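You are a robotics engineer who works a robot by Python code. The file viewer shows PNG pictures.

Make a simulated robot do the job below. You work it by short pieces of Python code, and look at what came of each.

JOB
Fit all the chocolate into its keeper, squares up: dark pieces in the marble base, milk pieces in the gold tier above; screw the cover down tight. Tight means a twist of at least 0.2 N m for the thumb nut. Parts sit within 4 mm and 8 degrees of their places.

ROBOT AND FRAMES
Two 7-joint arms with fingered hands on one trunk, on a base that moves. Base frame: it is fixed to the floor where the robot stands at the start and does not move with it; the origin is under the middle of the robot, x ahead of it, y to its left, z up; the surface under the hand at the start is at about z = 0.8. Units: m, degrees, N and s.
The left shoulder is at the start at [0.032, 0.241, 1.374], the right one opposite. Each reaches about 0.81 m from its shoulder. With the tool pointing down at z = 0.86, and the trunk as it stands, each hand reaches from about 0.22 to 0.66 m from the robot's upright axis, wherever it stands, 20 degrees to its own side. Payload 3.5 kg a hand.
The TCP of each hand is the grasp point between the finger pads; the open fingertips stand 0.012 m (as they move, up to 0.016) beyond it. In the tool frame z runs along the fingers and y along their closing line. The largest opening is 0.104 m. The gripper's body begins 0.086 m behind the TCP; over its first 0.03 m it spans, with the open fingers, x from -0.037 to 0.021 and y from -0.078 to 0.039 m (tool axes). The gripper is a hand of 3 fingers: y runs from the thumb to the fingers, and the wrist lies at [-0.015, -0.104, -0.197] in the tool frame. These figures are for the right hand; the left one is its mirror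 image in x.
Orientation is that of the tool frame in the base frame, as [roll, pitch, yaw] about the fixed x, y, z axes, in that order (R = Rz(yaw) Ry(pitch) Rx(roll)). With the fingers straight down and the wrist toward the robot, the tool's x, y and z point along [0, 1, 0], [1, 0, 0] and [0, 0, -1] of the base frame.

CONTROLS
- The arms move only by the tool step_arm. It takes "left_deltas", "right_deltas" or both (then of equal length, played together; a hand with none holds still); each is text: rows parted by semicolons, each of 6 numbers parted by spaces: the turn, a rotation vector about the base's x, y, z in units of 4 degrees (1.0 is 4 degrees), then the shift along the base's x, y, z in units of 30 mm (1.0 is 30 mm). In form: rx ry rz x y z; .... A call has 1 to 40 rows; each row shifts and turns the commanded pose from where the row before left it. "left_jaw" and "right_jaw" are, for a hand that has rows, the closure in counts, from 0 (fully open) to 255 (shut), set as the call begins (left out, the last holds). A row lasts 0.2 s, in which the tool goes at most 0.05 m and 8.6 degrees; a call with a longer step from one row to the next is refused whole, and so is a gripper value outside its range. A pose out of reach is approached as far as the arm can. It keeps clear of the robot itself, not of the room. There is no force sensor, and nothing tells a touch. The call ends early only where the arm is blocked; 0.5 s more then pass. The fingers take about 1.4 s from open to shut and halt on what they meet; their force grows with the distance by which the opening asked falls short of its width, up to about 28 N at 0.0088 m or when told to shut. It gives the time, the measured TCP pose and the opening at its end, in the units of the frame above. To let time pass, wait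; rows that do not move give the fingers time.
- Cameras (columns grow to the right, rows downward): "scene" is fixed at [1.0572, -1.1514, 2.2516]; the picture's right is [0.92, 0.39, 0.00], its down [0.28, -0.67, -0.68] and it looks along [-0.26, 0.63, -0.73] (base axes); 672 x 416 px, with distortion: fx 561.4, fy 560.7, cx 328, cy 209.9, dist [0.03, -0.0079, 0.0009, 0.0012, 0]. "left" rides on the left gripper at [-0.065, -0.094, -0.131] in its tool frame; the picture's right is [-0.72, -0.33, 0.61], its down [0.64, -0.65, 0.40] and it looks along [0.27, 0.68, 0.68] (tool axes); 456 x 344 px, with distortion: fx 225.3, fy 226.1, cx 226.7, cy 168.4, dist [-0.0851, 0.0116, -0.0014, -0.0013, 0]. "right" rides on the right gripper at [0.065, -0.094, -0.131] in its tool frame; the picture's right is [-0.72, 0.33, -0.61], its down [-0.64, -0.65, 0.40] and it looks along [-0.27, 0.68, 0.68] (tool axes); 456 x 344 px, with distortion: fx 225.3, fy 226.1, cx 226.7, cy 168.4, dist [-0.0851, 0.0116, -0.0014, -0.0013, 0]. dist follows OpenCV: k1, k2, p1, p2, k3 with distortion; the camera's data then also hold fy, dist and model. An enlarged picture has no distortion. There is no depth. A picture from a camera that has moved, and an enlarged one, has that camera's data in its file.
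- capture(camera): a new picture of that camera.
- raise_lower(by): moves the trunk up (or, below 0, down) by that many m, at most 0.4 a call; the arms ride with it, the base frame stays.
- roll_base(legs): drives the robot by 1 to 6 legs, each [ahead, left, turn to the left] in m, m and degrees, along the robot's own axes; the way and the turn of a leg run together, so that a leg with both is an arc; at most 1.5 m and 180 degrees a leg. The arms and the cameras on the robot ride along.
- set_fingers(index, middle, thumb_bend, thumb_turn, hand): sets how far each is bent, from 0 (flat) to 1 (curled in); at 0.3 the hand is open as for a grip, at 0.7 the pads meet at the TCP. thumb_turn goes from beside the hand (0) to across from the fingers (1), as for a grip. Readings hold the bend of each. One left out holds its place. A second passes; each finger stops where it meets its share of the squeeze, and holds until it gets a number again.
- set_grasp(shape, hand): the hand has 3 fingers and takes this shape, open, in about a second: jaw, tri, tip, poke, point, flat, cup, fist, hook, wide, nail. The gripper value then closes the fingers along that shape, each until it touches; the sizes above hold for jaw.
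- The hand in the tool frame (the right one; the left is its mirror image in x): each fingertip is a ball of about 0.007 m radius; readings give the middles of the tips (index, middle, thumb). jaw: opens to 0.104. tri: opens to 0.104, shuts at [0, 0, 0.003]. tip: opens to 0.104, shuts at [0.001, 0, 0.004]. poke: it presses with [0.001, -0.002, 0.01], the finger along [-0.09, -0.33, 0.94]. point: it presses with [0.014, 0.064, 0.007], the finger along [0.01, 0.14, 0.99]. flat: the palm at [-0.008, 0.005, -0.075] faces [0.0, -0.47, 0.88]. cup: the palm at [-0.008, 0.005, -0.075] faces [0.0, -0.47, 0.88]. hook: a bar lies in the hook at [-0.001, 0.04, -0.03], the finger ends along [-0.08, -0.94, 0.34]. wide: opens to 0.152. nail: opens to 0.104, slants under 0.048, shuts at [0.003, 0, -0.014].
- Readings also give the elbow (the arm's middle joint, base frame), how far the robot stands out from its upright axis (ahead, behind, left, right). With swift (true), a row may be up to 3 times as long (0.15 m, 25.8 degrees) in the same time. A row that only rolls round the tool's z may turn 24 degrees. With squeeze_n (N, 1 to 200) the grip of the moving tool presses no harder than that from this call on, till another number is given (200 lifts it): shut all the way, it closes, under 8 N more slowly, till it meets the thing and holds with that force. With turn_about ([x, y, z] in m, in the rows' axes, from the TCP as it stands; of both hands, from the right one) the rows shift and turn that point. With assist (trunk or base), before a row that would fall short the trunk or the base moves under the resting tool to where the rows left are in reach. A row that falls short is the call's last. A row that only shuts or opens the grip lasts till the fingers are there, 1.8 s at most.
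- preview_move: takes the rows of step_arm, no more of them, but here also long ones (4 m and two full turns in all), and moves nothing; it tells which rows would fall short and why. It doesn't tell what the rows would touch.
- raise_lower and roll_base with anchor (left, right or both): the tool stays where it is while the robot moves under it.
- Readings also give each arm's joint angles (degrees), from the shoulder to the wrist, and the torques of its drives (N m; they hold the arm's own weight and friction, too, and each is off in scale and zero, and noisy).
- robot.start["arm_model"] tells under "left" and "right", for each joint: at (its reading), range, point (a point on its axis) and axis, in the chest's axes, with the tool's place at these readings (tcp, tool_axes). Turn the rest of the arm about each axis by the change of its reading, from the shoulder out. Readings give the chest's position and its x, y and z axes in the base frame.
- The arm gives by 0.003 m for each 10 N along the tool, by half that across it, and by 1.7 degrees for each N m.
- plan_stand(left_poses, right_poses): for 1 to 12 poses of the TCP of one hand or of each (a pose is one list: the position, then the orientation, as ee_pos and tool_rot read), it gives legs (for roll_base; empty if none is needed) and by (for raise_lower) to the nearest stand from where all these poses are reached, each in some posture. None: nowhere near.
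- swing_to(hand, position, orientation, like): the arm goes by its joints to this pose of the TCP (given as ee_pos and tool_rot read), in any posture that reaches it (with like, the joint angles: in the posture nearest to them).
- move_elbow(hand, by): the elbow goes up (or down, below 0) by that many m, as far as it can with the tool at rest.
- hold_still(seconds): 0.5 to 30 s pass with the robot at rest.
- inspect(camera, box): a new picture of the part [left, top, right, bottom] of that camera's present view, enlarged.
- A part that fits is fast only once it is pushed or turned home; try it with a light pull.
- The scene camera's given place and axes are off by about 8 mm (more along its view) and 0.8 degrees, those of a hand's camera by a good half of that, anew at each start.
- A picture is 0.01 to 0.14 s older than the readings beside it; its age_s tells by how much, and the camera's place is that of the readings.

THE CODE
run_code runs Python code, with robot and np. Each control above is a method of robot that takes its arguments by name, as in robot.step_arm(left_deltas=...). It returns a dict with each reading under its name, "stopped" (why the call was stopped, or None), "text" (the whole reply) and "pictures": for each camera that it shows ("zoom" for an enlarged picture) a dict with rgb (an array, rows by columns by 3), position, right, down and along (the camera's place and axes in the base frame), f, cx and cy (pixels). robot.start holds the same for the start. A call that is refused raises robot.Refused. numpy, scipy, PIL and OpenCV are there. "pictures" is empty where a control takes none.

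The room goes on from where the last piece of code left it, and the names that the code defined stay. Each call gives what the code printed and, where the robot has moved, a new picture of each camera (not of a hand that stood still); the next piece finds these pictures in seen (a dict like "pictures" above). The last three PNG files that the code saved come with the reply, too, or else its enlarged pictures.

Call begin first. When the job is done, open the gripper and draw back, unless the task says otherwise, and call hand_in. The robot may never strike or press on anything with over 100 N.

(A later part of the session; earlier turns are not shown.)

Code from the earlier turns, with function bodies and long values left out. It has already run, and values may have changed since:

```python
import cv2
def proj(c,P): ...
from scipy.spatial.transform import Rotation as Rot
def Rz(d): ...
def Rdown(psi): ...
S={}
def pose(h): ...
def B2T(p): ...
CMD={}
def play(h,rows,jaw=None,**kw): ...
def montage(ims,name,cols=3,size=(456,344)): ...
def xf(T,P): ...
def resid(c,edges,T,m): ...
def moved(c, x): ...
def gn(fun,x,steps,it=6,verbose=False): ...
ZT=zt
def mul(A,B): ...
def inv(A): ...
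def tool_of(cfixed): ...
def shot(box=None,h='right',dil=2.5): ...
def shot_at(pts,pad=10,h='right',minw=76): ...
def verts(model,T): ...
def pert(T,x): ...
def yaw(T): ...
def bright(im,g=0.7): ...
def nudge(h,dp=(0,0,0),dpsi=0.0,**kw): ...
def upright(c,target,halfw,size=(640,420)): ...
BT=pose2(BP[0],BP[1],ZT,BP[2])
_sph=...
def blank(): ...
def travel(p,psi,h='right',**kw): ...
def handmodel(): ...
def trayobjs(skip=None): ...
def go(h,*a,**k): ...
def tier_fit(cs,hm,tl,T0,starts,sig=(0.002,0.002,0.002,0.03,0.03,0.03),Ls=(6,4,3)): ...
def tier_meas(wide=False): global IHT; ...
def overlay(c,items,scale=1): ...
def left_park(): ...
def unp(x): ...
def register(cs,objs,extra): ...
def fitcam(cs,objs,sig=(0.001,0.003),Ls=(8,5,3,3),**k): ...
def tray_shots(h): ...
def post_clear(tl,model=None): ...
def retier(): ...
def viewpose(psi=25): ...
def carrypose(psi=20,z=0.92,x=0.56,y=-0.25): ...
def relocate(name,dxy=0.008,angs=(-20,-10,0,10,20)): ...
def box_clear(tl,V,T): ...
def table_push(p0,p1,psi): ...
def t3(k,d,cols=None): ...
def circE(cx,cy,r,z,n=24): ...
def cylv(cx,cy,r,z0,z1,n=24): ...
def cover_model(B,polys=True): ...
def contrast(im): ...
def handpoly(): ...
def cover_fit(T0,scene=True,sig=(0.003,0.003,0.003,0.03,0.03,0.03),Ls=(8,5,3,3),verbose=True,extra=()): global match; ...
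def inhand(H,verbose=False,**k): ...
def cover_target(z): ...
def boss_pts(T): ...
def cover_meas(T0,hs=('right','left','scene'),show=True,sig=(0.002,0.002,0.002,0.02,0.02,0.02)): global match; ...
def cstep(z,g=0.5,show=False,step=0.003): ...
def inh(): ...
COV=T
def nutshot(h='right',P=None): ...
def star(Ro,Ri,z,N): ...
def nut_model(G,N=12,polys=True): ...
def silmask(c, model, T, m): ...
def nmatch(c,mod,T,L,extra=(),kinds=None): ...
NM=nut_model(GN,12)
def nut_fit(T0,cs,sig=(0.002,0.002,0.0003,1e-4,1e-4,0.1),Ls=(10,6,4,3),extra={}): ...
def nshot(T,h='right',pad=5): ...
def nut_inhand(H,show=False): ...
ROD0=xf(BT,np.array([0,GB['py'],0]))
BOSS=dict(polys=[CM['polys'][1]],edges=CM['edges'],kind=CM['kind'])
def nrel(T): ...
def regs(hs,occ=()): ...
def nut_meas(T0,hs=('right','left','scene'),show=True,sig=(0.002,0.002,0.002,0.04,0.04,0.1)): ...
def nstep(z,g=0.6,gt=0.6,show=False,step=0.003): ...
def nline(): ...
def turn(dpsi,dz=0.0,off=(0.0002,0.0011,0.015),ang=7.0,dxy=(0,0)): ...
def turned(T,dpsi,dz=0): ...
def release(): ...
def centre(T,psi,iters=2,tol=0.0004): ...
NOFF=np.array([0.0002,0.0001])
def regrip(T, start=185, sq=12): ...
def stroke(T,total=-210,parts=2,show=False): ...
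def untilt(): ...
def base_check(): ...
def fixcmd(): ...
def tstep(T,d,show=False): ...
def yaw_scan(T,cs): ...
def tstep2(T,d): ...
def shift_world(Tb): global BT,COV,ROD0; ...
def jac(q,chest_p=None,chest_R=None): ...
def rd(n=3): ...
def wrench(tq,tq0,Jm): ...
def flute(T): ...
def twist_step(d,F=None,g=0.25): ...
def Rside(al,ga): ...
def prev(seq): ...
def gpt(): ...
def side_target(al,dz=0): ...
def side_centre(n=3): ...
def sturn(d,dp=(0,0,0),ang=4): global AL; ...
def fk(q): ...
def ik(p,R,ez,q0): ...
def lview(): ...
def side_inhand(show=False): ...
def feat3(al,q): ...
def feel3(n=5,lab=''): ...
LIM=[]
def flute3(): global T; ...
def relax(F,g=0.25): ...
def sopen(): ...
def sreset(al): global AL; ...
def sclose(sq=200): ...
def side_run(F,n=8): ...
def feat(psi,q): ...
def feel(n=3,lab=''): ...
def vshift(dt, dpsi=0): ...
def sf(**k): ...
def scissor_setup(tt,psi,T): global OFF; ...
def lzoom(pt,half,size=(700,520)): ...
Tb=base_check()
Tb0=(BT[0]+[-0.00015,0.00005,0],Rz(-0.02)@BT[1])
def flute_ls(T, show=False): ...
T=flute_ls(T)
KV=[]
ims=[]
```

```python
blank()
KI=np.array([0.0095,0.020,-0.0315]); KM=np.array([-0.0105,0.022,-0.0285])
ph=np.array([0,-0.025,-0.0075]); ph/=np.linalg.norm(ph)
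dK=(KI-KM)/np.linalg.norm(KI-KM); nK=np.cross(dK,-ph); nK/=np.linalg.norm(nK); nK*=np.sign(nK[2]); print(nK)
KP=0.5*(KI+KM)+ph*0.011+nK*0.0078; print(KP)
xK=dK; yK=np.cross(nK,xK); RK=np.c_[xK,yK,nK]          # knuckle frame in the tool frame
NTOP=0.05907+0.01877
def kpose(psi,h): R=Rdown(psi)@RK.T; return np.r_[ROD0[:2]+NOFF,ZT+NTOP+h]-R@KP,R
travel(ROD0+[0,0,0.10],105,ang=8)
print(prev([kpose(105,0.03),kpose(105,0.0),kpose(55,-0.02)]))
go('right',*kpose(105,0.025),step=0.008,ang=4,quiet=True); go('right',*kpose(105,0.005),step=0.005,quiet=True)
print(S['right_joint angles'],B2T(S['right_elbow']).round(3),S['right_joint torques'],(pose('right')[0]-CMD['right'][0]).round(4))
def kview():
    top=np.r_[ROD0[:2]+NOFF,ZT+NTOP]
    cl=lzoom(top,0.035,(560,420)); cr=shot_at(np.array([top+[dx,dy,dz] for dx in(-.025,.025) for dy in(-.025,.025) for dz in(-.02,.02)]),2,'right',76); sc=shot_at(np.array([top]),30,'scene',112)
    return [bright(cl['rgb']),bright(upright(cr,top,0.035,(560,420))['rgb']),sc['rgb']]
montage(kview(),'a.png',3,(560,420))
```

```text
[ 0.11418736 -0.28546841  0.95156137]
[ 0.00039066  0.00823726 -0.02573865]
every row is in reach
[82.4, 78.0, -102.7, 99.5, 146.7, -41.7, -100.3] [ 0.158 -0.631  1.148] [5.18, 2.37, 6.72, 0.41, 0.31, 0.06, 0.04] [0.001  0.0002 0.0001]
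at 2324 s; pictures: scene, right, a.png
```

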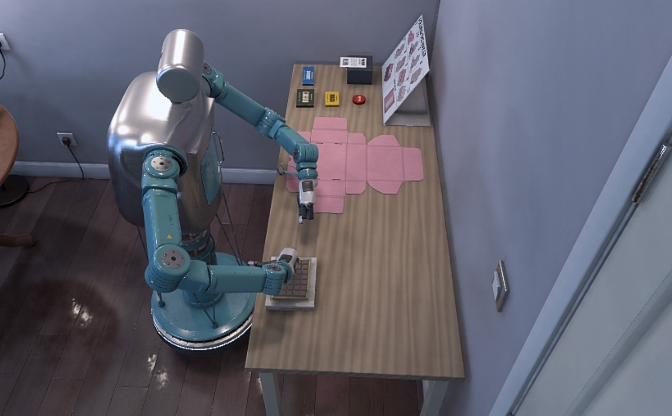

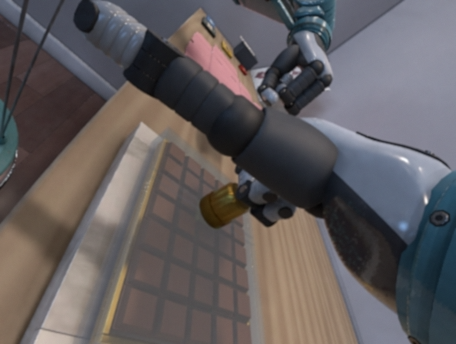

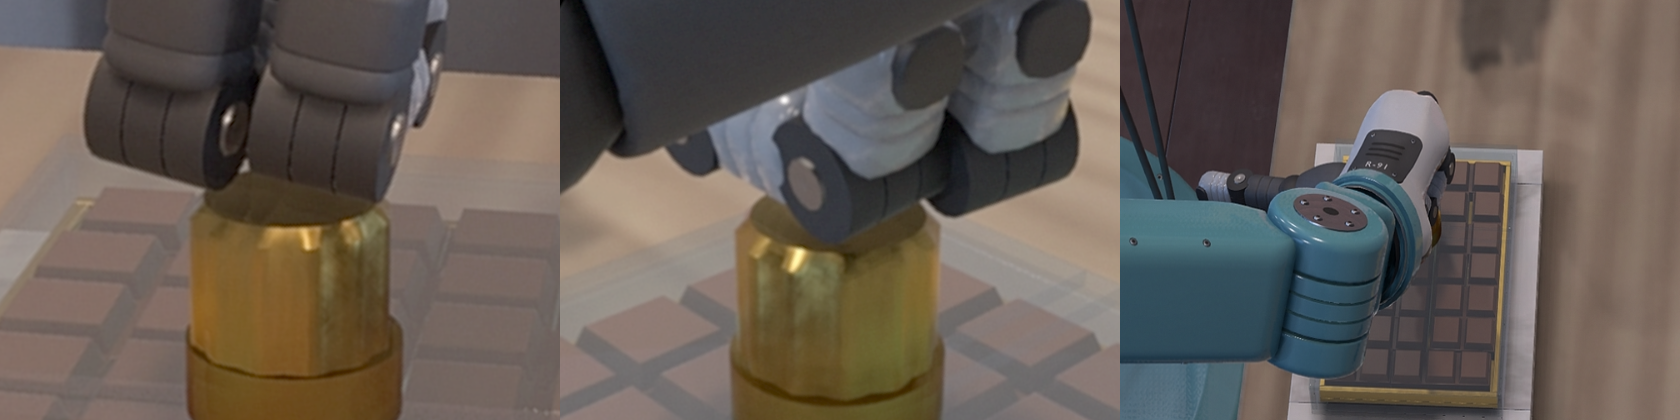

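```python
blank()
def kmodel():
    E=[]
    for K in (KI,KM):
        for C,r in ((K,0.0082),(K+ph*0.0262,0.0072)):
            for sx in (-0.0085,0.0085):
                a=np.linspace(0,2*np.pi,17); P=C+np.c_[np.full(17,sx*(1 if r>0.008 else 0.85)),r*np.cos(a),r*np.sin(a)]; E+=[(P[i],P[i+1]) for i in range(16)]
    E+=[(KP-xK*0.011,KP+xK*0.011),(KP-yK*0.011,KP+yK*0.011)]
    return dict(polys=[],edges=np.array(E),kind=np.zeros(len(E)))
KMOD=kmodel()
def kmeas(show=True):
    Tn=(np.r_[ROD0[:2]+NOFF,ZT+0.05907],Rz(yaw(T))); top=np.r_[ROD0[:2]+NOFF,ZT+NTOP]
    box=np.array([top+[dx,dy,dz] for dx in(-.028,.028) for dy in(-.028,.028) for dz in(-.025,.02)])
    hm=handmodel(); tl=pose('right'); ex=[(NM,Tn),(BOSS,COV)]
    xl=register(tray_shots('left'),trayobjs(),ex+[(hm,tl)]); cl=moved(shot_at(box,1,'left',76),xl)
    sh=tray_shots('right')
    for c in sh: c['mask']=None
    xr=register(sh,trayobjs(),ex+[(hm,tl)]); q=fitcam.q; cr=moved(shot_at(box,1,'right',76),xr); tm=tool_of(cr)
    print('top in knuckle frame: camera',((xf(inv(tm),top)-KP)@RK*1000).round(1),'q %.2f'%q,'readings',((xf(inv(tl),top)-KP)@RK*1000).round(1))
    if show: montage([overlay(dict(upright(c,top,0.035,(700,520)),rgb=bright(upright(c,top,0.035,(700,520))['rgb'])),[(KMOD,tm,(255,0,0)),(NM,Tn,(0,255,0))],1) for c in (cl,cr)],'a.png',2,(700,520))
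    return tm
kmeas();
```

```text
Traceback (most recent call last):
  File "code82", line 8, in register
    x=_fitcam(cs,coarse,sig=(0.0015,0.003),extra=extra,verbose=False,Ls=(10,6) if cs[0]['cam']=='left' else (7,5))
  File "code30", line 20, in fitcam
    gn.c=max(0.7,L/4); x=gn(fun,x,np.array([1e-5]*3+[1e-4]*3),it=2)
                         ~~^^^^^^^^^^^^^^^^^^^^^^^^^^^^^^^^^^^^^^^^
  File "code17", line 60, in gn
    r,nd=fun(x); J=np.empty((len(r),len(x)))
         ~~~^^^
  File "code30", line 19, in fun
    r=np.concatenate([resid(cc[id(c)],mod['edges'],T,m)*m['w'] for c,mod,T,m in MM]); return np.r_[r,2*x/sg],len(r)
ValueError: need at least one array to concatenate
at 2324 s; pictures: none, as the robot has not moved
```

```python
blank()
def khand(full):
    P=[]
    def cap(a,ra,b,rb): P.append(np.vstack([np.array(a)+_sph*ra,np.array(b)+_sph*rb]))
    for K in (KI,KM):
        cap(K,.012,[K[0],.029,-.078],.013); cap(K,.012,K+ph*.026,.011); cap(K+ph*.026,.011,[K[0]*.7,-.006,-.058],.011)
    cap([.108,-.029,-.079],.011,[.05,-.03,-.095],.014); cap([.05,-.03,-.095],.016,[.01,-.035,-.105],.018)
    cap([-.003,.025,-.095],.025,[-.01,-.06,-.14],.032); cap([-.01,-.06,-.14],.035,[-.015,-.104,-.197],.05)
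    if full:
        tl=pose('right'); el=xf(inv(tl),np.array(S['right_elbow'])); cap([-.015,-.104,-.197],.05,el,.06); cap([.065,-.094,-.135],.018,[.03,-.09,-.17],.018)
    return dict(polys=P)
def kmeas(show=True):
    Tn=(np.r_[ROD0[:2]+NOFF,ZT+0.05907],Rz(yaw(T))); top=np.r_[ROD0[:2]+NOFF,ZT+NTOP]
    box=np.array([top+[dx,dy,dz] for dx in(-.028,.028) for dy in(-.028,.028) for dz in(-.025,.02)])
    tl=pose('right'); ex=[(NM,Tn),(BOSS,COV)]
    sh=tray_shots('right')
    for c in sh: c['mask']=None
    xr=register(sh,trayobjs(),ex+[(khand(False),tl)]); q=fitcam.q; cr=moved(shot_at(box,1,'right',76),xr); tm=tool_of(cr); cr['mask']=None
    e=(xf(inv(tm),top)-KP)@RK
    print('top in knuckle frame: camera',(e*1000).round(1),'q %.2f'%q,'readings',((xf(inv(tl),top)-KP)@RK*1000).round(1))
    if show:
        xl=register(tray_shots('left'),trayobjs(),ex+[(khand(True),tl)]); cl=moved(shot_at(box,1,'left',76),xl); ims=[]
        for c in (cl,cr):
            u=upright(c,top,0.035,(700,520)); u['rgb']=bright(u['rgb']); ims.append(overlay(u,[(KMOD,tm,(255,0,0)),(NM,Tn,(0,255,0))],1))
        montage(ims,'a.png',2,(700,520))
    return e
kmeas();
```

```text
top in knuckle frame: camera [0.3 0.  4.6] q 0.90 readings [1.  0.1 5.1]
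at 2324 s; pictures: a.png
```

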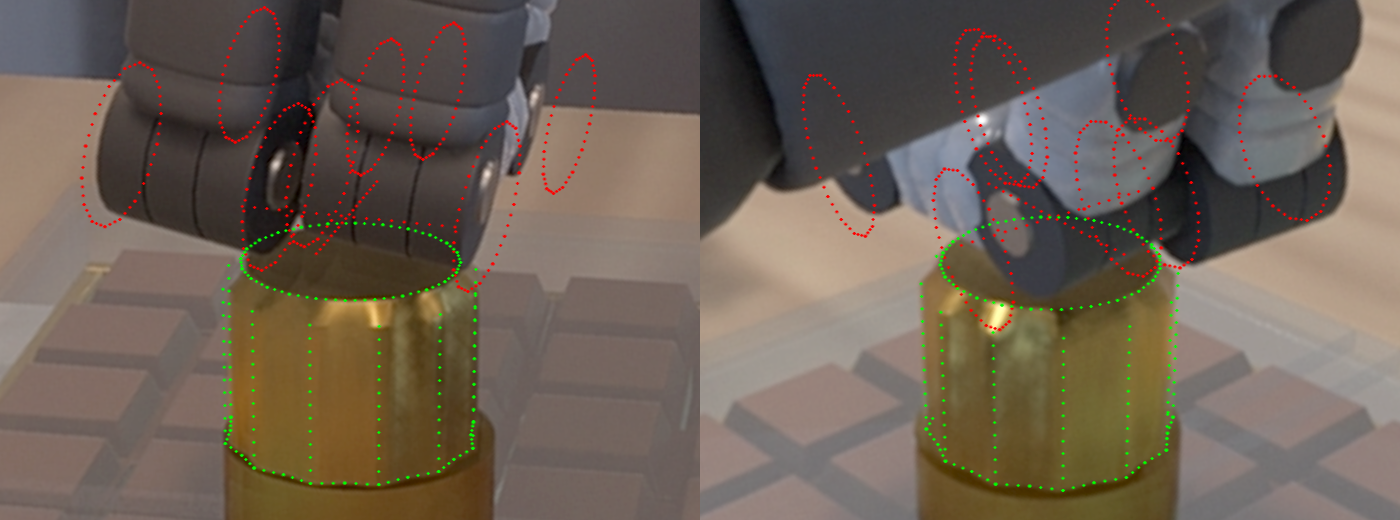

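```python
blank()
KP=KP+xK*(-0.0013)+nK*(-0.0012); KMOD=kmodel()
KPSI=105.0
def kmove(dp=(0,0,0),rv=(0,0,0),ang=5.0,step=0.004,**kw):
    # shift the knuckle point and turn about it (base axes)
    p0,R0_=CMD['right']; c=p0+R0_@KP; rv=np.array(rv,float); dp=np.array(dp,float)
    n=int(max(1,np.ceil(np.linalg.norm(rv)/ang),np.ceil(np.linalg.norm(dp)/step))); rows=[]; pp_=p0
    for k in range(1,n+1):
        Rk=Rot.from_rotvec(rv*k/n,degrees=True).as_matrix(); p=c+Rk@(p0-c)+dp*k/n; rows.append(np.r_[rv/n/4,(p-pp_)/0.03]); pp_=p
    r=play('right',rows,**kw); CMD['right']=(pp_,Rk@R0_)
    if r['stopped']: raise RuntimeError(r['text'])
def kturn(d,**k):
    global KPSI
    kmove(rv=(0,0,d),**k); KPSI+=d
def kcentre(h=0.004,n=3):
    for i in range(n+1):
        e=kmeas(False); d=CMD['right'][1]@RK@(e-[0,0,h])
        if np.linalg.norm(d)<0.0006 or i==n: break
        kmove(0.7*d)
kcentre()
FREE4=[]
for rep in range(2):
    kturn(3); kturn(-3)
    for k in range(8):
        tq,q,sdv=rd(5); FREE4.append((KPSI,tq,q))
        if rep: print(round(KPSI,1),tq.round(2),q.round(0))
        if k<7: kturn(-8)
    kturn(56)
ps=np.array([f[0] for f in FREE4]); TQ=np.array([f[1] for f in FREE4]); QQ=np.array([f[2] for f in FREE4]); PQ4=np.polyfit(ps,QQ[:,0],2)
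def feat4(psi,q): x=(psi-77)/28; return np.array([1,x,x*x,x**3,np.clip((q[0]-np.polyval(PQ4,psi))/3,-3,3)])
A=np.array([feat4(p,q) for p,q in zip(ps,QQ)]); COEF4=np.linalg.solve(A.T@A+np.diag([0,0,0,0.05,0.3]),A.T@TQ); print('baseline rms',(TQ-A@COEF4).std(0).round(3))
kcentre()
```

```text
top in knuckle frame: camera [1.6 0.  5.8] q 0.90 readings [2.3 0.1 6.3]
top in knuckle frame: camera [0.1 0.4 4.3] q 0.90 readings [0.4 0.5 5.2]
105.0 [4.78 8.69 7.06 0.95 0.45 0.07 0.01] [ 39.  76. -51. 100. 131. -48. -90.]
97.0 [ 4.4   8.81  7.02  0.9   0.38  0.14 -0.  ] [ 36.  80. -52. 106. 131. -38. -85.]
89.0 [4.03 8.9  6.88 1.01 0.27 0.23 0.  ] [ 34.  83. -53. 111. 129. -27. -77.]
81.0 [ 3.89  8.9   6.63  0.99  0.19  0.38 -0.01] [ 34.  86. -56. 116. 120. -18. -64.]
73.0 [3.56 8.39 6.59 1.01 0.07 0.74 0.02] [ 36.  87. -60. 120.  86. -10. -26.]
65.0 [ 3.64  8.8   6.23  1.29 -0.06  0.67 -0.  ] [ 28.  88. -54. 125.  30. -13.  33.]
57.0 [ 3.38  8.86  6.04  1.64 -0.19  0.39  0.01] [ 23.  87. -51. 129.   8. -22.  59.]
49.0 [ 3.32  8.61  6.01  1.9  -0.32  0.3   0.02] [ 22.  85. -50. 132.   2. -34.  67.]
baseline rms [0.084 0.188 0.053 0.087 0.011 0.084 0.007]
top in knuckle frame: camera [0.2 0.6 5.1] q 0.90 readings [0.2 1.2 5.3]
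top in knuckle frame: camera [ 0.1 -0.3  4.3] q 0.89 readings [-1.7  0.4  4. ]
at 2379 s; pictures: scene
```

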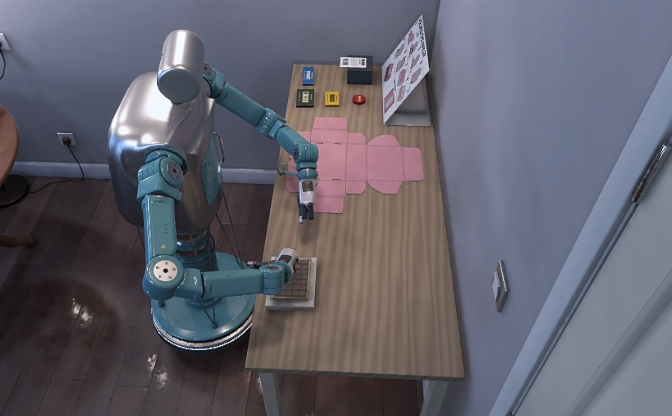

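```python
blank()
print(prev([kpose(165,0.004)]))
kturn(60); FREE4=[]
for rep in range(2):
    kturn(3); kturn(-3)
    for k in range(8):
        tq,q,sdv=rd(5); FREE4.append((KPSI,tq,q))
        print(round(KPSI,1),tq.round(2),q.round(0),((pose('right')[0]-CMD['right'][0])*1000).round(1))
        if k<7: kturn(-8)
    kturn(56)
ps=np.array([f[0] for f in FREE4]); TQ=np.array([f[1] for f in FREE4]); QQ=np.array([f[2] for f in FREE4]); PQ4=np.polyfit(ps,QQ[:,0],2)
def feat4(psi,q): x=(psi-137)/28; return np.array([1,x,x*x,x**3,np.clip((q[0]-np.polyval(PQ4,psi))/3,-5,5)])
A=np.array([feat4(p,q) for p,q in zip(ps,QQ)]); COEF4=np.linalg.solve(A.T@A+np.diag([0,0,0,0.05,0.3]),A.T@TQ); print('baseline rms',(TQ-A@COEF4).std(0).round(3))
kcentre(); kmeas();
```

```text
every row is in reach
165.0 [ 8.37  4.1   5.69  1.4   0.41 -0.4   0.  ] [  64.   46.  -60.   63.  115. -109. -123.] [ 0.7 -0.1 -0.6]
157.0 [ 8.    4.46  6.13  1.13  0.46 -0.32 -0.01] [  62.   50.  -60.   67.  119. -103. -118.] [-0.8 -0.6 -0.1]
149.0 [ 7.5   5.2   6.24  1.26  0.51 -0.25  0.01] [  59.   54.  -57.   71.  122.  -96. -113.] [-0.2 -2.3  0.5]
141.0 [ 7.1   5.68  6.48  1.11  0.52 -0.19  0.01] [  55.   58.  -55.   76.  124.  -89. -108.] [-0.1 -0.8  0.6]
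133.0 [ 6.58  6.5   6.73  1.1   0.56 -0.13  0.01] [  51.   62.  -53.   81.  125.  -81. -103.] [-1.1  0.8  0.8]
125.0 [ 5.95  7.21  7.03  1.1   0.55 -0.09 -0.01] [ 47.  66. -52.  87. 127. -73. -99.] [-1.4  0.6  0.7]
117.0 [5.6  7.88 6.99 1.05 0.5  0.01 0.01] [ 43.  70. -51.  92. 128. -64. -95.] [ 0.1 -0.1  0.6]
109.0 [ 5.15  8.36  7.17  1.06  0.49  0.05 -0.  ] [ 40.  74. -50.  97. 130. -54. -91.] [-0.2 -0.8  0. ]
165.0 [ 8.35  3.86  5.83  1.29  0.41 -0.39  0.  ] [  64.   46.  -61.   63.  116. -109. -123.] [-0.4 -1.3  0.9]
157.0 [ 7.98  4.4   6.02  1.24  0.46 -0.32  0.01] [  61.   50.  -58.   67.  118. -103. -118.] [ 0.9 -0.5  0.7]
149.0 [ 7.53  5.2   6.26  1.23  0.5  -0.25  0.02] [  58.   54.  -56.   71.  120.  -97. -112.] [ 0.8 -0.5  0.7]
141.0 [ 6.96  5.92  6.53  1.34  0.5  -0.18  0.  ] [  54.   57.  -54.   76.  123.  -90. -108.] [ 0.8 -1.   0.3]
133.0 [ 6.51  6.51  6.84  1.1   0.55 -0.12  0.01] [  52.   62.  -54.   81.  126.  -81. -104.] [ 1.3 -0.3  0.4]
125.0 [ 6.03  7.13  7.03  1.15  0.55 -0.08 -0.01] [ 48.  66. -53.  86. 128. -73. -99.] [-0.5  0.6  0.8]
117.0 [ 5.57  7.74  7.13  1.03  0.53 -0.05 -0.  ] [ 44.  70. -52.  92. 129. -64. -95.] [ 0.7 -0.1  1.3]
109.0 [ 5.26  8.17  7.05  0.9   0.45  0.02 -0.02] [ 41.  74. -51.  97. 130. -53. -91.] [ 1.  -0.7  0.5]
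baseline rms [0.039 0.071 0.057 0.057 0.013 0.011 0.009]
top in knuckle frame: camera [0.2 0.5 4.1] q 0.87 readings [0.7 0.2 4.3]
top in knuckle frame: camera [0.2 0.5 4.1] q 0.87 readings [0.7 0.2 4.3]
at 2434 s; pictures: scene, right, a.png
```

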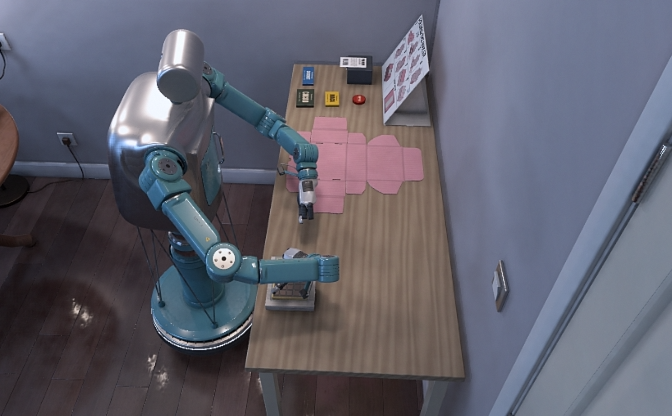

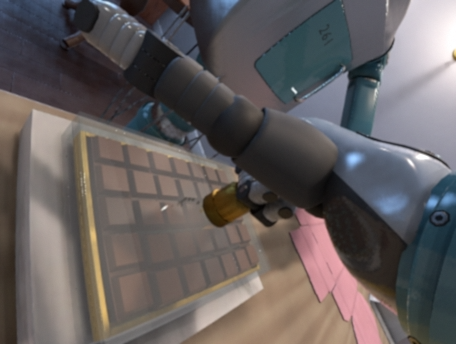

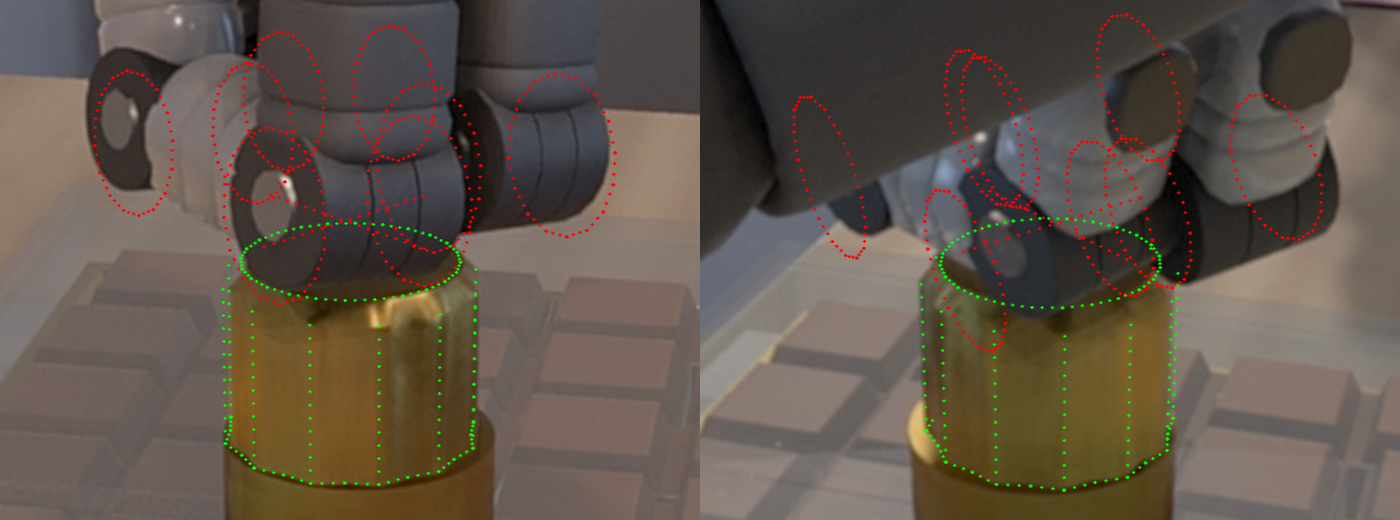

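```python
blank()
KLOG=[]
sig4=np.array([.12,.22,.09,.08,.02,.022,.012])
def kfeel(n=2,lab='',pr=True):
    tq,q,_=rd(n); Jm,tcp=jac(q); p,R=pose('right'); top=np.r_[ROD0[:2]+NOFF,ZT+NTOP]; r=top-p
    Jc=Jm.copy(); Jc[:,:3]=Jm[:,:3]+np.cross(Jm[:,3:],r)
    d=tq-feat4(KPSI,q)@COEF4; s=np.hypot(sig4,0.04*d); A=Jc/s[:,None]; P=np.diag(1/np.array([60,60,100,.15,.15,1.])**2)
    Cv=np.linalg.inv(A.T@A+P); w=Cv@A.T@(d/s); Rk=Rdown(KPSI); Fk=w[:3]@Rk
    er=Rot.from_matrix(R@(Rk@RK.T).T).as_rotvec(degrees=True); e=(xf(inv((p,R)),top)-KP)@RK
    KLOG.append(dict(psi=KPSI,d=d,Jc=Jc,w=w,lab=lab))
    if pr: print(lab,'psi %.0f F'%KPSI,Fk.round(1),'twist %.3f+-%.3f'%(-w[5],np.sqrt(Cv[5,5])),'Mk',(w[3:]@Rk)[:2].round(2),'j7 %.2f'%d[6],'tilt',er.round(1),'top',(e*1000).round(1),'lag',((p-CMD['right'][0])*1000).round(1),S['right_bend'][:2])
    return w,Fk,er
def kservo(w,er,Fz,g=0.35,dpsi=0,maxdz=0.002):
    global KPSI
    dz=-np.clip((Fz+w[2])*0.00025,-maxdz,maxdz); dxy=np.clip(-w[:2]*g*0.001,-0.0015,0.0015)
    rv=np.r_[-0.5*er[:2]*(np.abs(er[:2])>0.4),dpsi]; kmove(np.r_[dxy,dz],rv); KPSI+=dpsi
w,Fk,er=kfeel(3,'hover')
kmove([0,0,-0.003])
for i in range(12):
    w,Fk,er=kfeel(2,'press')
    if Fk[2]>18 and np.hypot(*Fk[:2])<2: break
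    if np.hypot(*Fk[:2])>12 or Fk[2]>35: break
    kservo(w,er,20,maxdz=0.0015)
kmeas();
```

```text
hover psi 165 F [-0.1 -0.6  0.1] twist -0.033+-0.079 Mk [-0.09  0.03] j7 0.01 tilt [ 0.4 -0.   0.2] top [0.8 0.5 4.4] lag [0.8 0.3 0.3] [1.0, 1.0]
press psi 165 F [-0.4 -0.8  0.6] twist -0.095+-0.081 Mk [-0.13  0.06] j7 -0.01 tilt [ 0.4 -0.   0.2] top [0.1 1.4 1.2] lag [ 1.4 -0.6  0. ] [1.0, 1.0]
press psi 165 F [-0.7 -0.6  2.3] twist -0.228+-0.081 Mk [-0.2   0.16] j7 -0.01 tilt [ 0.4 -0.   0.1] top [-0.   0.1 -0.7] lag [ 0.5 -0.3 -0.4] [1.0, 1.0]
press psi 165 F [-0.3 -2.4  4.2] twist 0.031+-0.082 Mk [-0.2  0. ] j7 -0.01 tilt [ 0.2 -0.1  0.2] top [ 0.2 -0.5 -1.1] lag [0.3 0.2 0.7] [1.0, 1.0]
press psi 165 F [ 0.  -0.6  8.1] twist -0.167+-0.085 Mk [-0.35  0.13] j7 -0.01 tilt [ 0.4 -0.3  0. ] top [ 0.1 -0.4 -1.2] lag [1.2 0.1 2.2] [1.0, 1.0]
press psi 165 F [ 0.5  1.  10.4] twist 0.114+-0.088 Mk [-0.09 -0.04] j7 -0.03 tilt [ 0.6 -0.  -0. ] top [-0.6 -0.1 -0.4] lag [ 1.4 -0.7  4.5] [1.0, 1.0]
press psi 165 F [-0.6 -0.4 11.8] twist -0.047+-0.090 Mk [-0.12  0.12] j7 -0.03 tilt [0.2 0.3 0.1] top [-0.6 -0.3 -0.4] lag [ 0.8 -0.7  5.9] [1.0, 1.0]
press psi 165 F [-1.3 -1.3 15.9] twist -0.124+-0.096 Mk [-0.28  0.19] j7 -0.05 tilt [0.3 0.3 0.1] top [-0.5 -0.3 -0.5] lag [ 1.  -0.4  7.3] [1.0, 1.0]
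press psi 165 F [ 0.3 -0.5 15.2] twist -0.113+-0.095 Mk [-0.3   0.15] j7 -0.03 tilt [0.2 0.3 0. ] top [-0.7 -0.8 -1.2] lag [ 0.9 -0.2  7.7] [1.0, 1.0]
press psi 165 F [-0.1 -2.  17.3] twist -0.063+-0.100 Mk [-0.14  0.16] j7 -0.06 tilt [0.2 0.3 0.1] top [-0.8 -0.6 -1.4] lag [ 1.2 -0.5  8.7] [1.0, 1.0]
press psi 165 F [-0.1 -0.4 19.3] twist -0.089+-0.101 Mk [-0.28  0.15] j7 -0.09 tilt [0.5 0.2 0. ] top [ 0.7 -0.6 -0.8] lag [ 2.3  1.  10.1] [1.0, 1.0]
top in knuckle frame: camera [ 0.2 -1.1 -1.3] q 0.86 readings [ 0.7 -0.6 -0.8]
at 2446 s; pictures: scene, right, a.png
```

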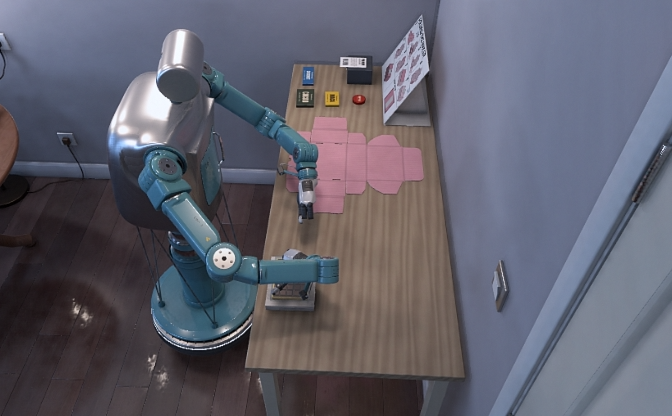

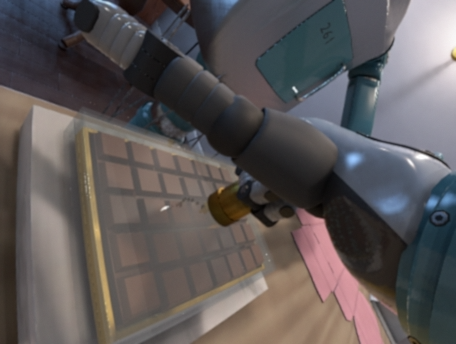

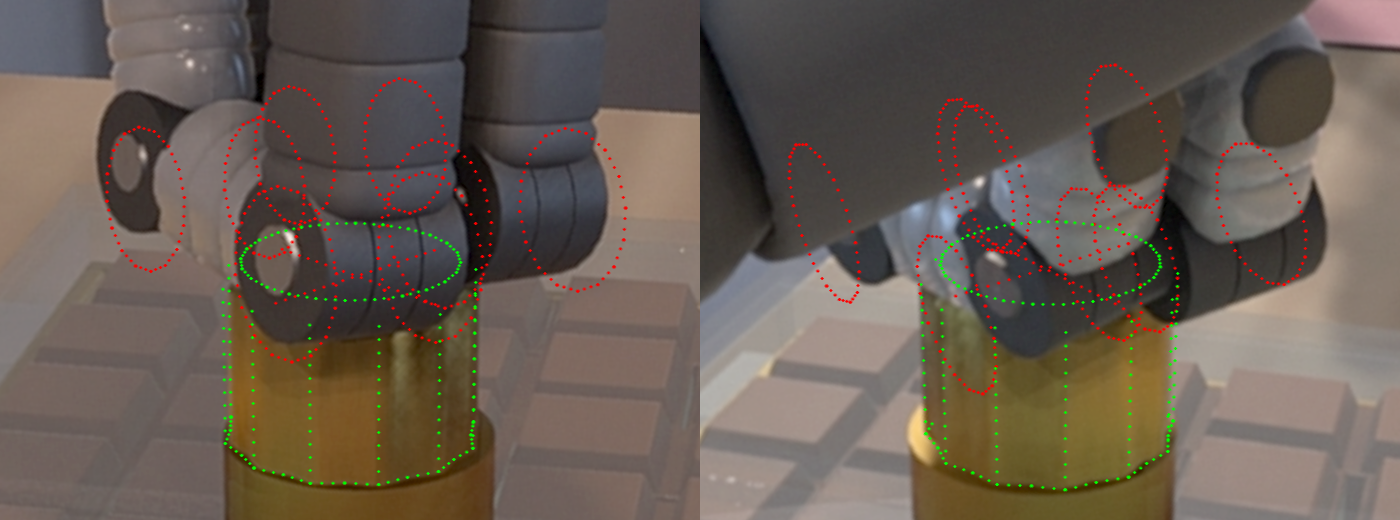

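```python
blank()
ydir=Rdown(KPSI)[:,1]
n=0
for i in range(9):
    kmove(-ydir*0.0015); n+=1; w,Fk,er=kfeel(2,'drag'); print('     ratio %.2f'%(np.hypot(*Fk[:2])/Fk[2]))
    e=(xf(inv(pose('right')),np.r_[ROD0[:2]+NOFF,ZT+NTOP])-KP)@RK
    if e[1]>0.003 or np.hypot(*Fk[:2])>17: break
kmeas(False)
kmove([0,0,0.014]); kmove(ydir*0.0015*n); kfeel(2,'free'); base_check();
```

```text
drag psi 165 F [ 0.4 -1.8 18.9] twist -0.035+-0.102 Mk [-0.14  0.12] j7 -0.11 tilt [ 0.4  0.1 -0. ] top [ 0.9 -0.2 -1.2] lag [1.4 1.4 9.7] [1.0, 1.0]
     ratio 0.10
drag psi 165 F [-1.1 -4.1 18.8] twist 0.015+-0.102 Mk [-0.14  0.12] j7 -0.10 tilt [ 0.2 -0.1  0.1] top [ 0.2 -1.6 -3.3] lag [-1.5  1.4  7.5] [1.0, 1.0]
     ratio 0.23
drag psi 165 F [-0.8 -5.8 18.2] twist 0.188+-0.102 Mk [-0.07  0.02] j7 -0.10 tilt [ 0.3 -0.2  0.2] top [ 0.1 -0.6 -1.5] lag [-1.9  1.5  9.4] [1.0, 1.0]
     ratio 0.32
drag psi 165 F [-1.3 -8.9 18.2] twist -0.073+-0.104 Mk [-0.32  0.17] j7 -0.10 tilt [ 0.1 -0.3  0.3] top [-2.   2.3 -1.7] lag [-1.1 -1.   9.2] [1.0, 1.0]
     ratio 0.49
drag psi 165 F [-2.8 -9.9 18.9] twist -0.098+-0.105 Mk [-0.32  0.16] j7 -0.17 tilt [ 0.1 -0.2  0.2] top [-1.   3.  -2.2] lag [-1.6  0.1  8.7] [1.0, 1.0]
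     ratio 0.55
drag psi 165 F [-2.6 -9.6 18.2] twist -0.016+-0.105 Mk [-0.2  0.2] j7 -0.12 tilt [ 0.4 -0.   0.2] top [-0.8  4.4 -0.8] lag [-1.8  0.5 10. ] [1.0, 1.0]
     ratio 0.55
top in knuckle frame: camera [-0.7  4.9 -2.2] q 0.87 readings [-0.8  4.4 -0.8]
free psi 165 F [ 0.2 -0.3  0.1] twist 0.030+-0.079 Mk [-0.09 -0.03] j7 0.01 tilt [-0.2 -0.1  0.1] top [-0.7 -1.8  3.9] lag [ 1.  -0.4  0.7] [1.0, 1.0]
   marble moved [0.85 0.42 0.  ] yaw -0.09 q 0.81 n 52
at 2455 s; pictures: scene, right
```

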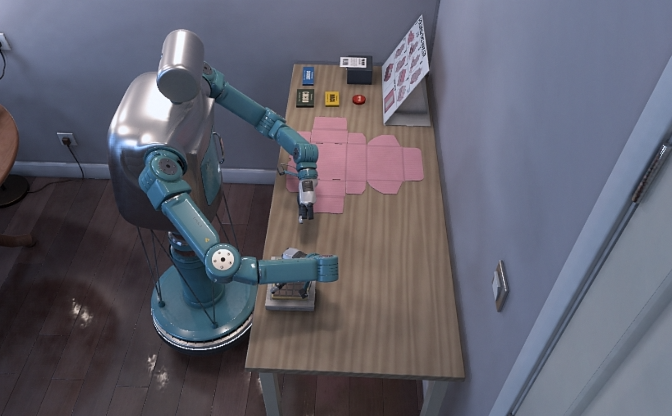

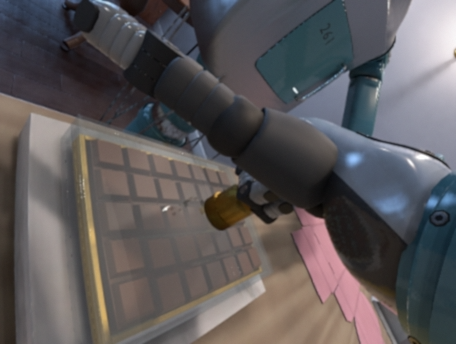

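```python
blank()
def kflute():
    global T
    tl=pose('right'); Tn=(np.r_[ROD0[:2]+NOFF,ZT+0.05907],Rz(yaw(T))); hm=khand(True)
    x=register(tray_shots('left'),trayobjs(),[(NM,Tn),(BOSS,COV),(hm,tl)])
    cl=moved(shot_at(verts(NM,Tn),8,'left',76),x); LIM.append(bright(upright(cl,ROD0+[0,0,.071],0.03,(400,300))['rgb']))
    best=None
    for o in (-12,-6,0,6,12):
        Tl=nut_fit_low((Tn[0],Rz(o)@Tn[1]),cl)
        if best is None or nut_fit_low.s<best[0]: best=(nut_fit_low.s,Tl)
    y=yaw(T)+((yaw(best[1])-yaw(T)+20)%30-20)
    T=(Tn[0],Rz(y)); kflute.y=y; print('      nut angle %.1f (score %.2f)'%(y-yaw(BT)+20.4,best[0])); return y
def nut_fit_low(T0,c):
    # only the fluted lower rim
    sg=np.array([0.0004,0.0004,0.0003,0.002,0.002,0.2]); x=np.zeros(6)
    for L in (4,3,3):
        Tt=pert(T0,x); m=nmatch(c,NM,Tt,L,kinds=(1,))
        def fun(x):
            r=resid(c,NM['edges'],pert(T0,x),m)*m['w']; return np.r_[r,1.0*x/sg],len(r)
        gn.c=0.7; x=gn(fun,x,np.array([1e-5]*3+[1e-4]*3),it=2)
    Tt=pert(T0,x); r=resid(c,NM['edges'],Tt,m); nut_fit_low.s=float(np.mean(np.minimum(r**2,2))); return Tt
def kpress(N,nmax=25):
    for i in range(nmax):
        w,Fk,er=kfeel(2,'press',pr=False)
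        if np.hypot(*Fk[:2])>6+0.3*Fk[2] or Fk[2]>N+10: print('ABORT',Fk); break
        if Fk[2]>N-2.5 and np.hypot(*Fk[:2])<2.5: break
        kservo(w,er,N,g=0.45,maxdz=0.0025)
    return kfeel(3,'pressed')
kcentre(); T=(T[0],Rz(12.9+yaw(BT)-20.4)); kflute()
kmove([0,0,-0.004]); w,Fk,er=kpress(40); kflute()
for i in range(5):
    kservo(w,er,40,g=0.2,dpsi=-4); w,Fk,er=kfeel(2,'twist'); kflute()
    e=(xf(inv(pose('right')),np.r_[ROD0[:2]+NOFF,ZT+NTOP])-KP)@RK
    if np.hypot(*e[:2])>0.005: print('drift'); break
montage(LIM[-6:],'a.png',3,(400,300))
```

```text
top in knuckle frame: camera [-0.6 -2.4  3. ] q 0.84 readings [-0.7 -1.8  3.9]
top in knuckle frame: camera [-0.1 -0.   4.3] q 0.87 readings [ 0.6 -0.1  4.1]
      nut angle 12.6 (score 0.27)
pressed psi 165 F [ 0.6 -1.6 39.2] twist -0.030+-0.130 Mk [-0.1  -0.07] j7 -0.40 tilt [-0.1  0.   0.2] top [-0.9 -3.7 -1.4] lag [ 3.5  1.5 21.9] [1.0, 1.0]
      nut angle 12.4 (score 0.25)
twist psi 161 F [-1.1 -2.3 37.2] twist 0.046+-0.132 Mk [-0.08 -0.12] j7 -0.40 tilt [0.1 0.2 0.3] top [-1.1 -4.9 -1.8] lag [ 2.6  1.9 21.8] [1.0, 1.0]
      nut angle 12.7 (score 0.27)
drift
at 2470 s; pictures: scene, right, a.png
```

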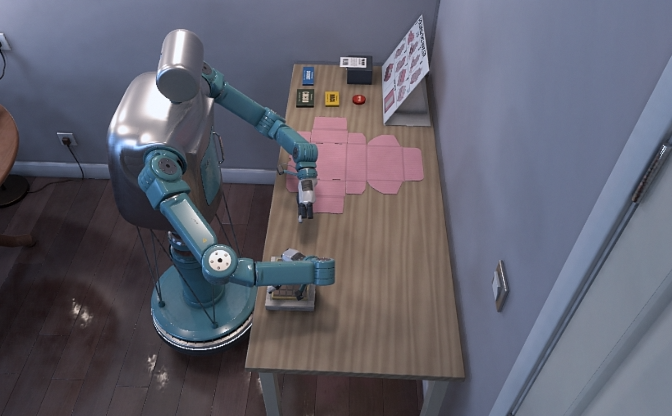

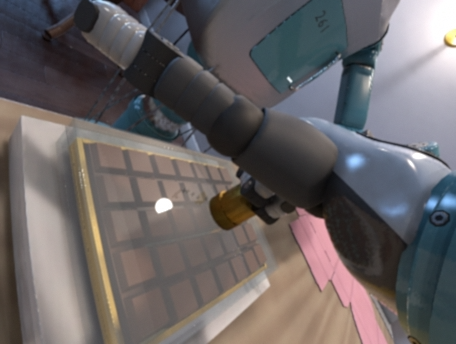

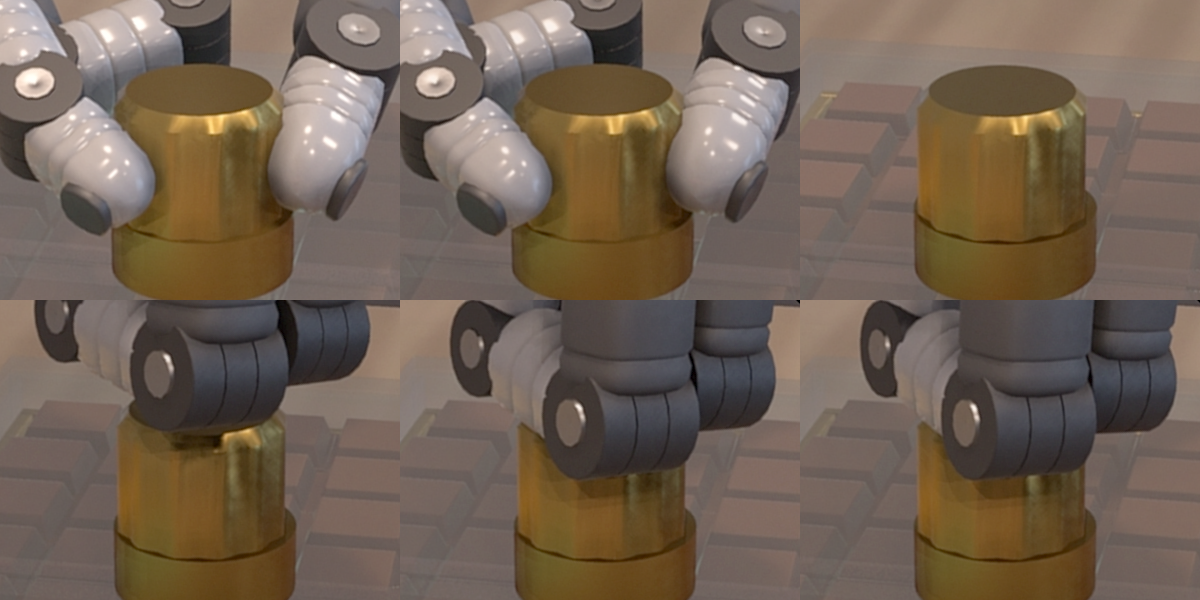

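```python
blank()
KE=np.zeros(3)
def kmove(dp=(0,0,0),rv=(0,0,0),ang=5.0,step=0.004,**kw):
    p0,R0_=CMD['right']; c=p0+R0_@(KP+RK@KE); rv=np.array(rv,float); dp=np.array(dp,float)
    n=int(max(1,np.ceil(np.linalg.norm(rv)/ang),np.ceil(np.linalg.norm(dp)/step))); rows=[]; pp_=p0
    for k in range(1,n+1):
        Rk=Rot.from_rotvec(rv*k/n,degrees=True).as_matrix(); p=c+Rk@(p0-c)+dp*k/n; rows.append(np.r_[rv/n/4,(p-pp_)/0.03]); pp_=p
    r=play('right',rows,**kw); CMD['right']=(pp_,Rk@R0_)
    if r['stopped']: raise RuntimeError(r['text'])
def ktop(): return (xf(inv(pose('right')),np.r_[ROD0[:2]+NOFF,ZT+NTOP])-KP)@RK
def ktwist(N,n,w,er,d=-4):
    for i in range(n):
        KE[:]=ktop()*[1,1,0]
        kservo(w,er,N,g=0.15,dpsi=d,maxdz=0.0015); w,Fk,er=kfeel(2,'twist'); kflute(); e=ktop()
        if abs(e[0])>0.004 or abs(e[1])>0.010 or np.hypot(*Fk[:2])>0.3*N: print('drift'); break
    return w,er
w,er=ktwist(40,5,w,er)
montage(LIM[-6:],'a.png',3,(400,300))
```

```text
twist psi 157 F [-2.2 -2.8 38.9] twist -0.009+-0.137 Mk [-0.1  -0.06] j7 -0.39 tilt [0.  0.1 0.3] top [-1.8 -5.1 -1.9] lag [ 2.5  1.3 22.3] [1.0, 1.0]
      nut angle 12.4 (score 0.21)
twist psi 153 F [-2.9 -3.2 38. ] twist -0.102+-0.137 Mk [-0.07 -0.02] j7 -0.38 tilt [-0.1 -0.3  0. ] top [-2.5 -6.9 -3.2] lag [ 1.4  1.6 21.3] [1.0, 1.0]
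      nut angle 11.9 (score 0.21)
twist psi 149 F [-5.7 -3.4 38.2] twist -0.040+-0.141 Mk [-0.06 -0.14] j7 -0.43 tilt [-0.1 -0.5  0. ] top [-4.  -7.8 -4.1] lag [ 0.5  1.  20.9] [1.0, 1.0]
      nut angle 12.2 (score 0.23)
twist psi 145 F [-5.7 -2.2 37.5] twist -0.165+-0.145 Mk [-0.14  0.09] j7 -0.25 tilt [ 0.8 -0.4  0.2] top [-5.1 -6.7 -4.3] lag [ 1.8  0.3 21.1] [1.0, 1.0]
      nut angle 12.4 (score 0.23)
drift
at 2475 s; pictures: scene, right, a.png
```

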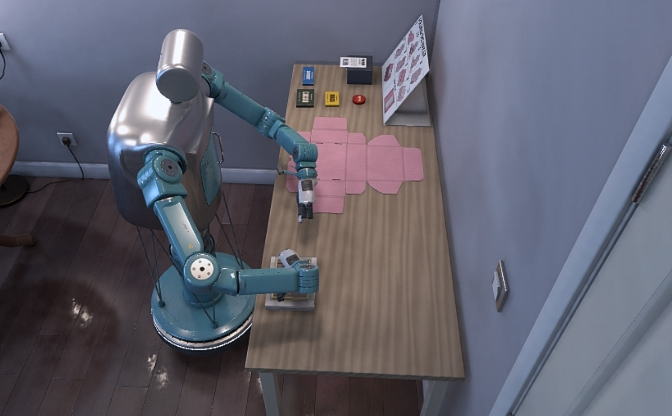

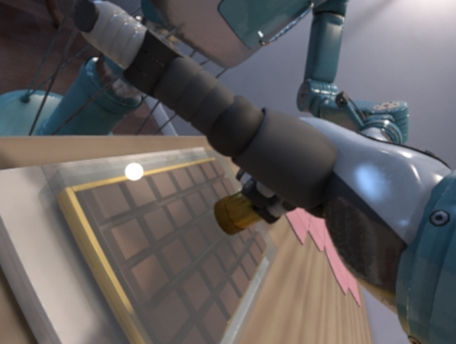

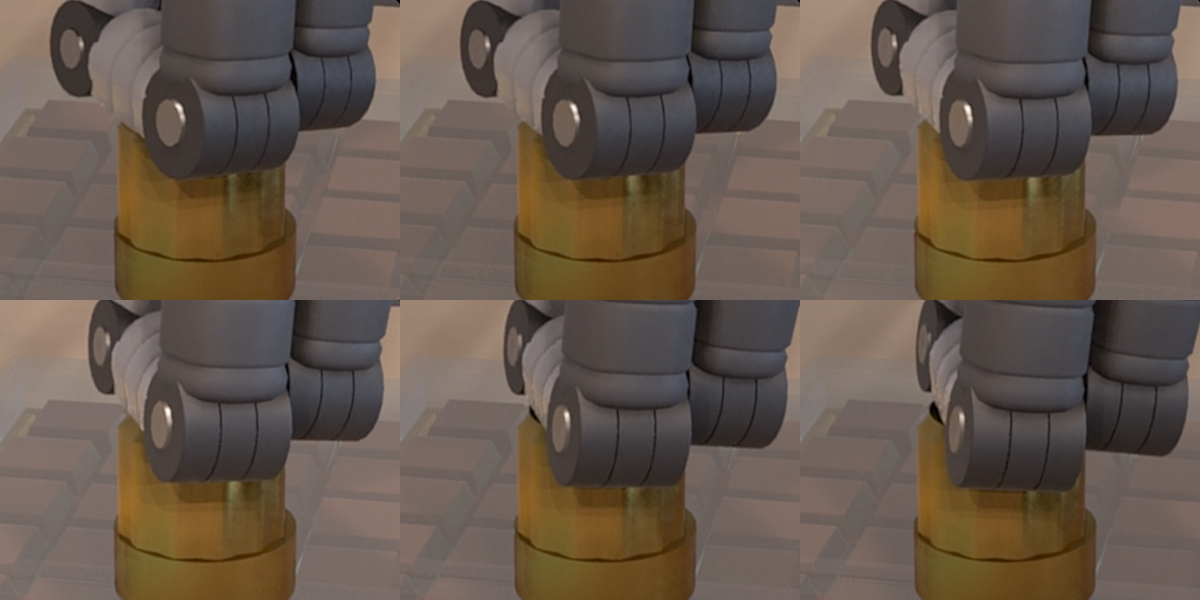

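```python
blank()
kmove([0,0,0.032],step=0.004); KE[:]=0; kfeel(2,'free'); kmeas(False); kflute(); base_check()
for k in KLOG[-22:]: print(k['lab'],k['psi'],k['d'].round(2))
```

```text
free psi 145 F [ 1.  -0.1 -0.4] twist 0.140+-0.093 Mk [ 0.03 -0.14] j7 -0.01 tilt [-0.2 -0.1  0.1] top [-7.  -9.1  8.5] lag [-1.5 -0.3  1.9] [1.0, 1.0]
top in knuckle frame: camera [-6.4 -8.2  7.4] q 0.89 readings [-7.  -9.1  8.5]
      nut angle 12.2 (score 0.23)
   marble moved [-0.17  0.03 -0.  ] yaw -0.04 q 1.00 n 51
drag 165.0 [-3.2   0.49 -4.32 -3.02 -2.58  2.64 -0.12]
free 165.0 [-0.11 -0.02  0.06 -0.14  0.02 -0.02  0.01]
press 165.0 [-0.33 -0.24 -0.23 -0.   -0.07  0.1   0.01]
press 165.0 [-0.92 -0.49 -1.24 -0.6  -0.5   0.41 -0.04]
press 165.0 [-2.48 -0.35 -2.6  -0.82 -0.89  0.52 -0.05]
press 165.0 [-3.96 -0.03 -4.32 -1.62 -1.78  0.84 -0.06]
press 165.0 [-5.24 -1.04 -5.4  -1.76 -1.98  1.04 -0.09]
press 165.0 [-6.43 -1.36 -6.98 -1.9  -2.35  1.43 -0.17]
press 165.0 [-7.73 -0.93 -8.71 -2.89 -3.3   2.   -0.26]
press 165.0 [ -9.27  -1.67 -10.05  -2.36  -3.32   2.31  -0.27]
press 165.0 [-10.03  -1.26 -11.1   -3.22  -3.98   2.62  -0.31]
press 165.0 [-11.11  -1.37 -11.99  -3.58  -4.42   3.13  -0.39]
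press 165.0 [-11.67  -1.45 -12.33  -3.13  -4.22   2.66  -0.37]
press 165.0 [-11.11  -1.09 -11.97  -3.51  -4.36   2.96  -0.4 ]
press 165.0 [-12.05  -1.26 -12.93  -3.99  -4.6    2.76  -0.39]
pressed 165.0 [-11.93  -0.88 -12.59  -3.73  -4.61   2.88  -0.4 ]
twist 161.0 [-10.98  -1.17 -11.7   -3.66  -4.41   2.96  -0.4 ]
twist 157.0 [-11.25  -1.59 -12.5   -4.05  -4.79   2.9   -0.39]
twist 153.0 [-10.69  -1.64 -12.88  -4.15  -4.92   2.56  -0.38]
twist 149.0 [-10.29  -2.29 -12.2   -4.25  -4.79   2.98  -0.43]
twist 145.0 [-10.12  -2.79 -13.05  -4.49  -4.96   2.27  -0.25]
free 145.0 [-0.08  0.42  0.25 -0.09  0.02 -0.   -0.01]
at 2477 s; pictures: scene, right
```

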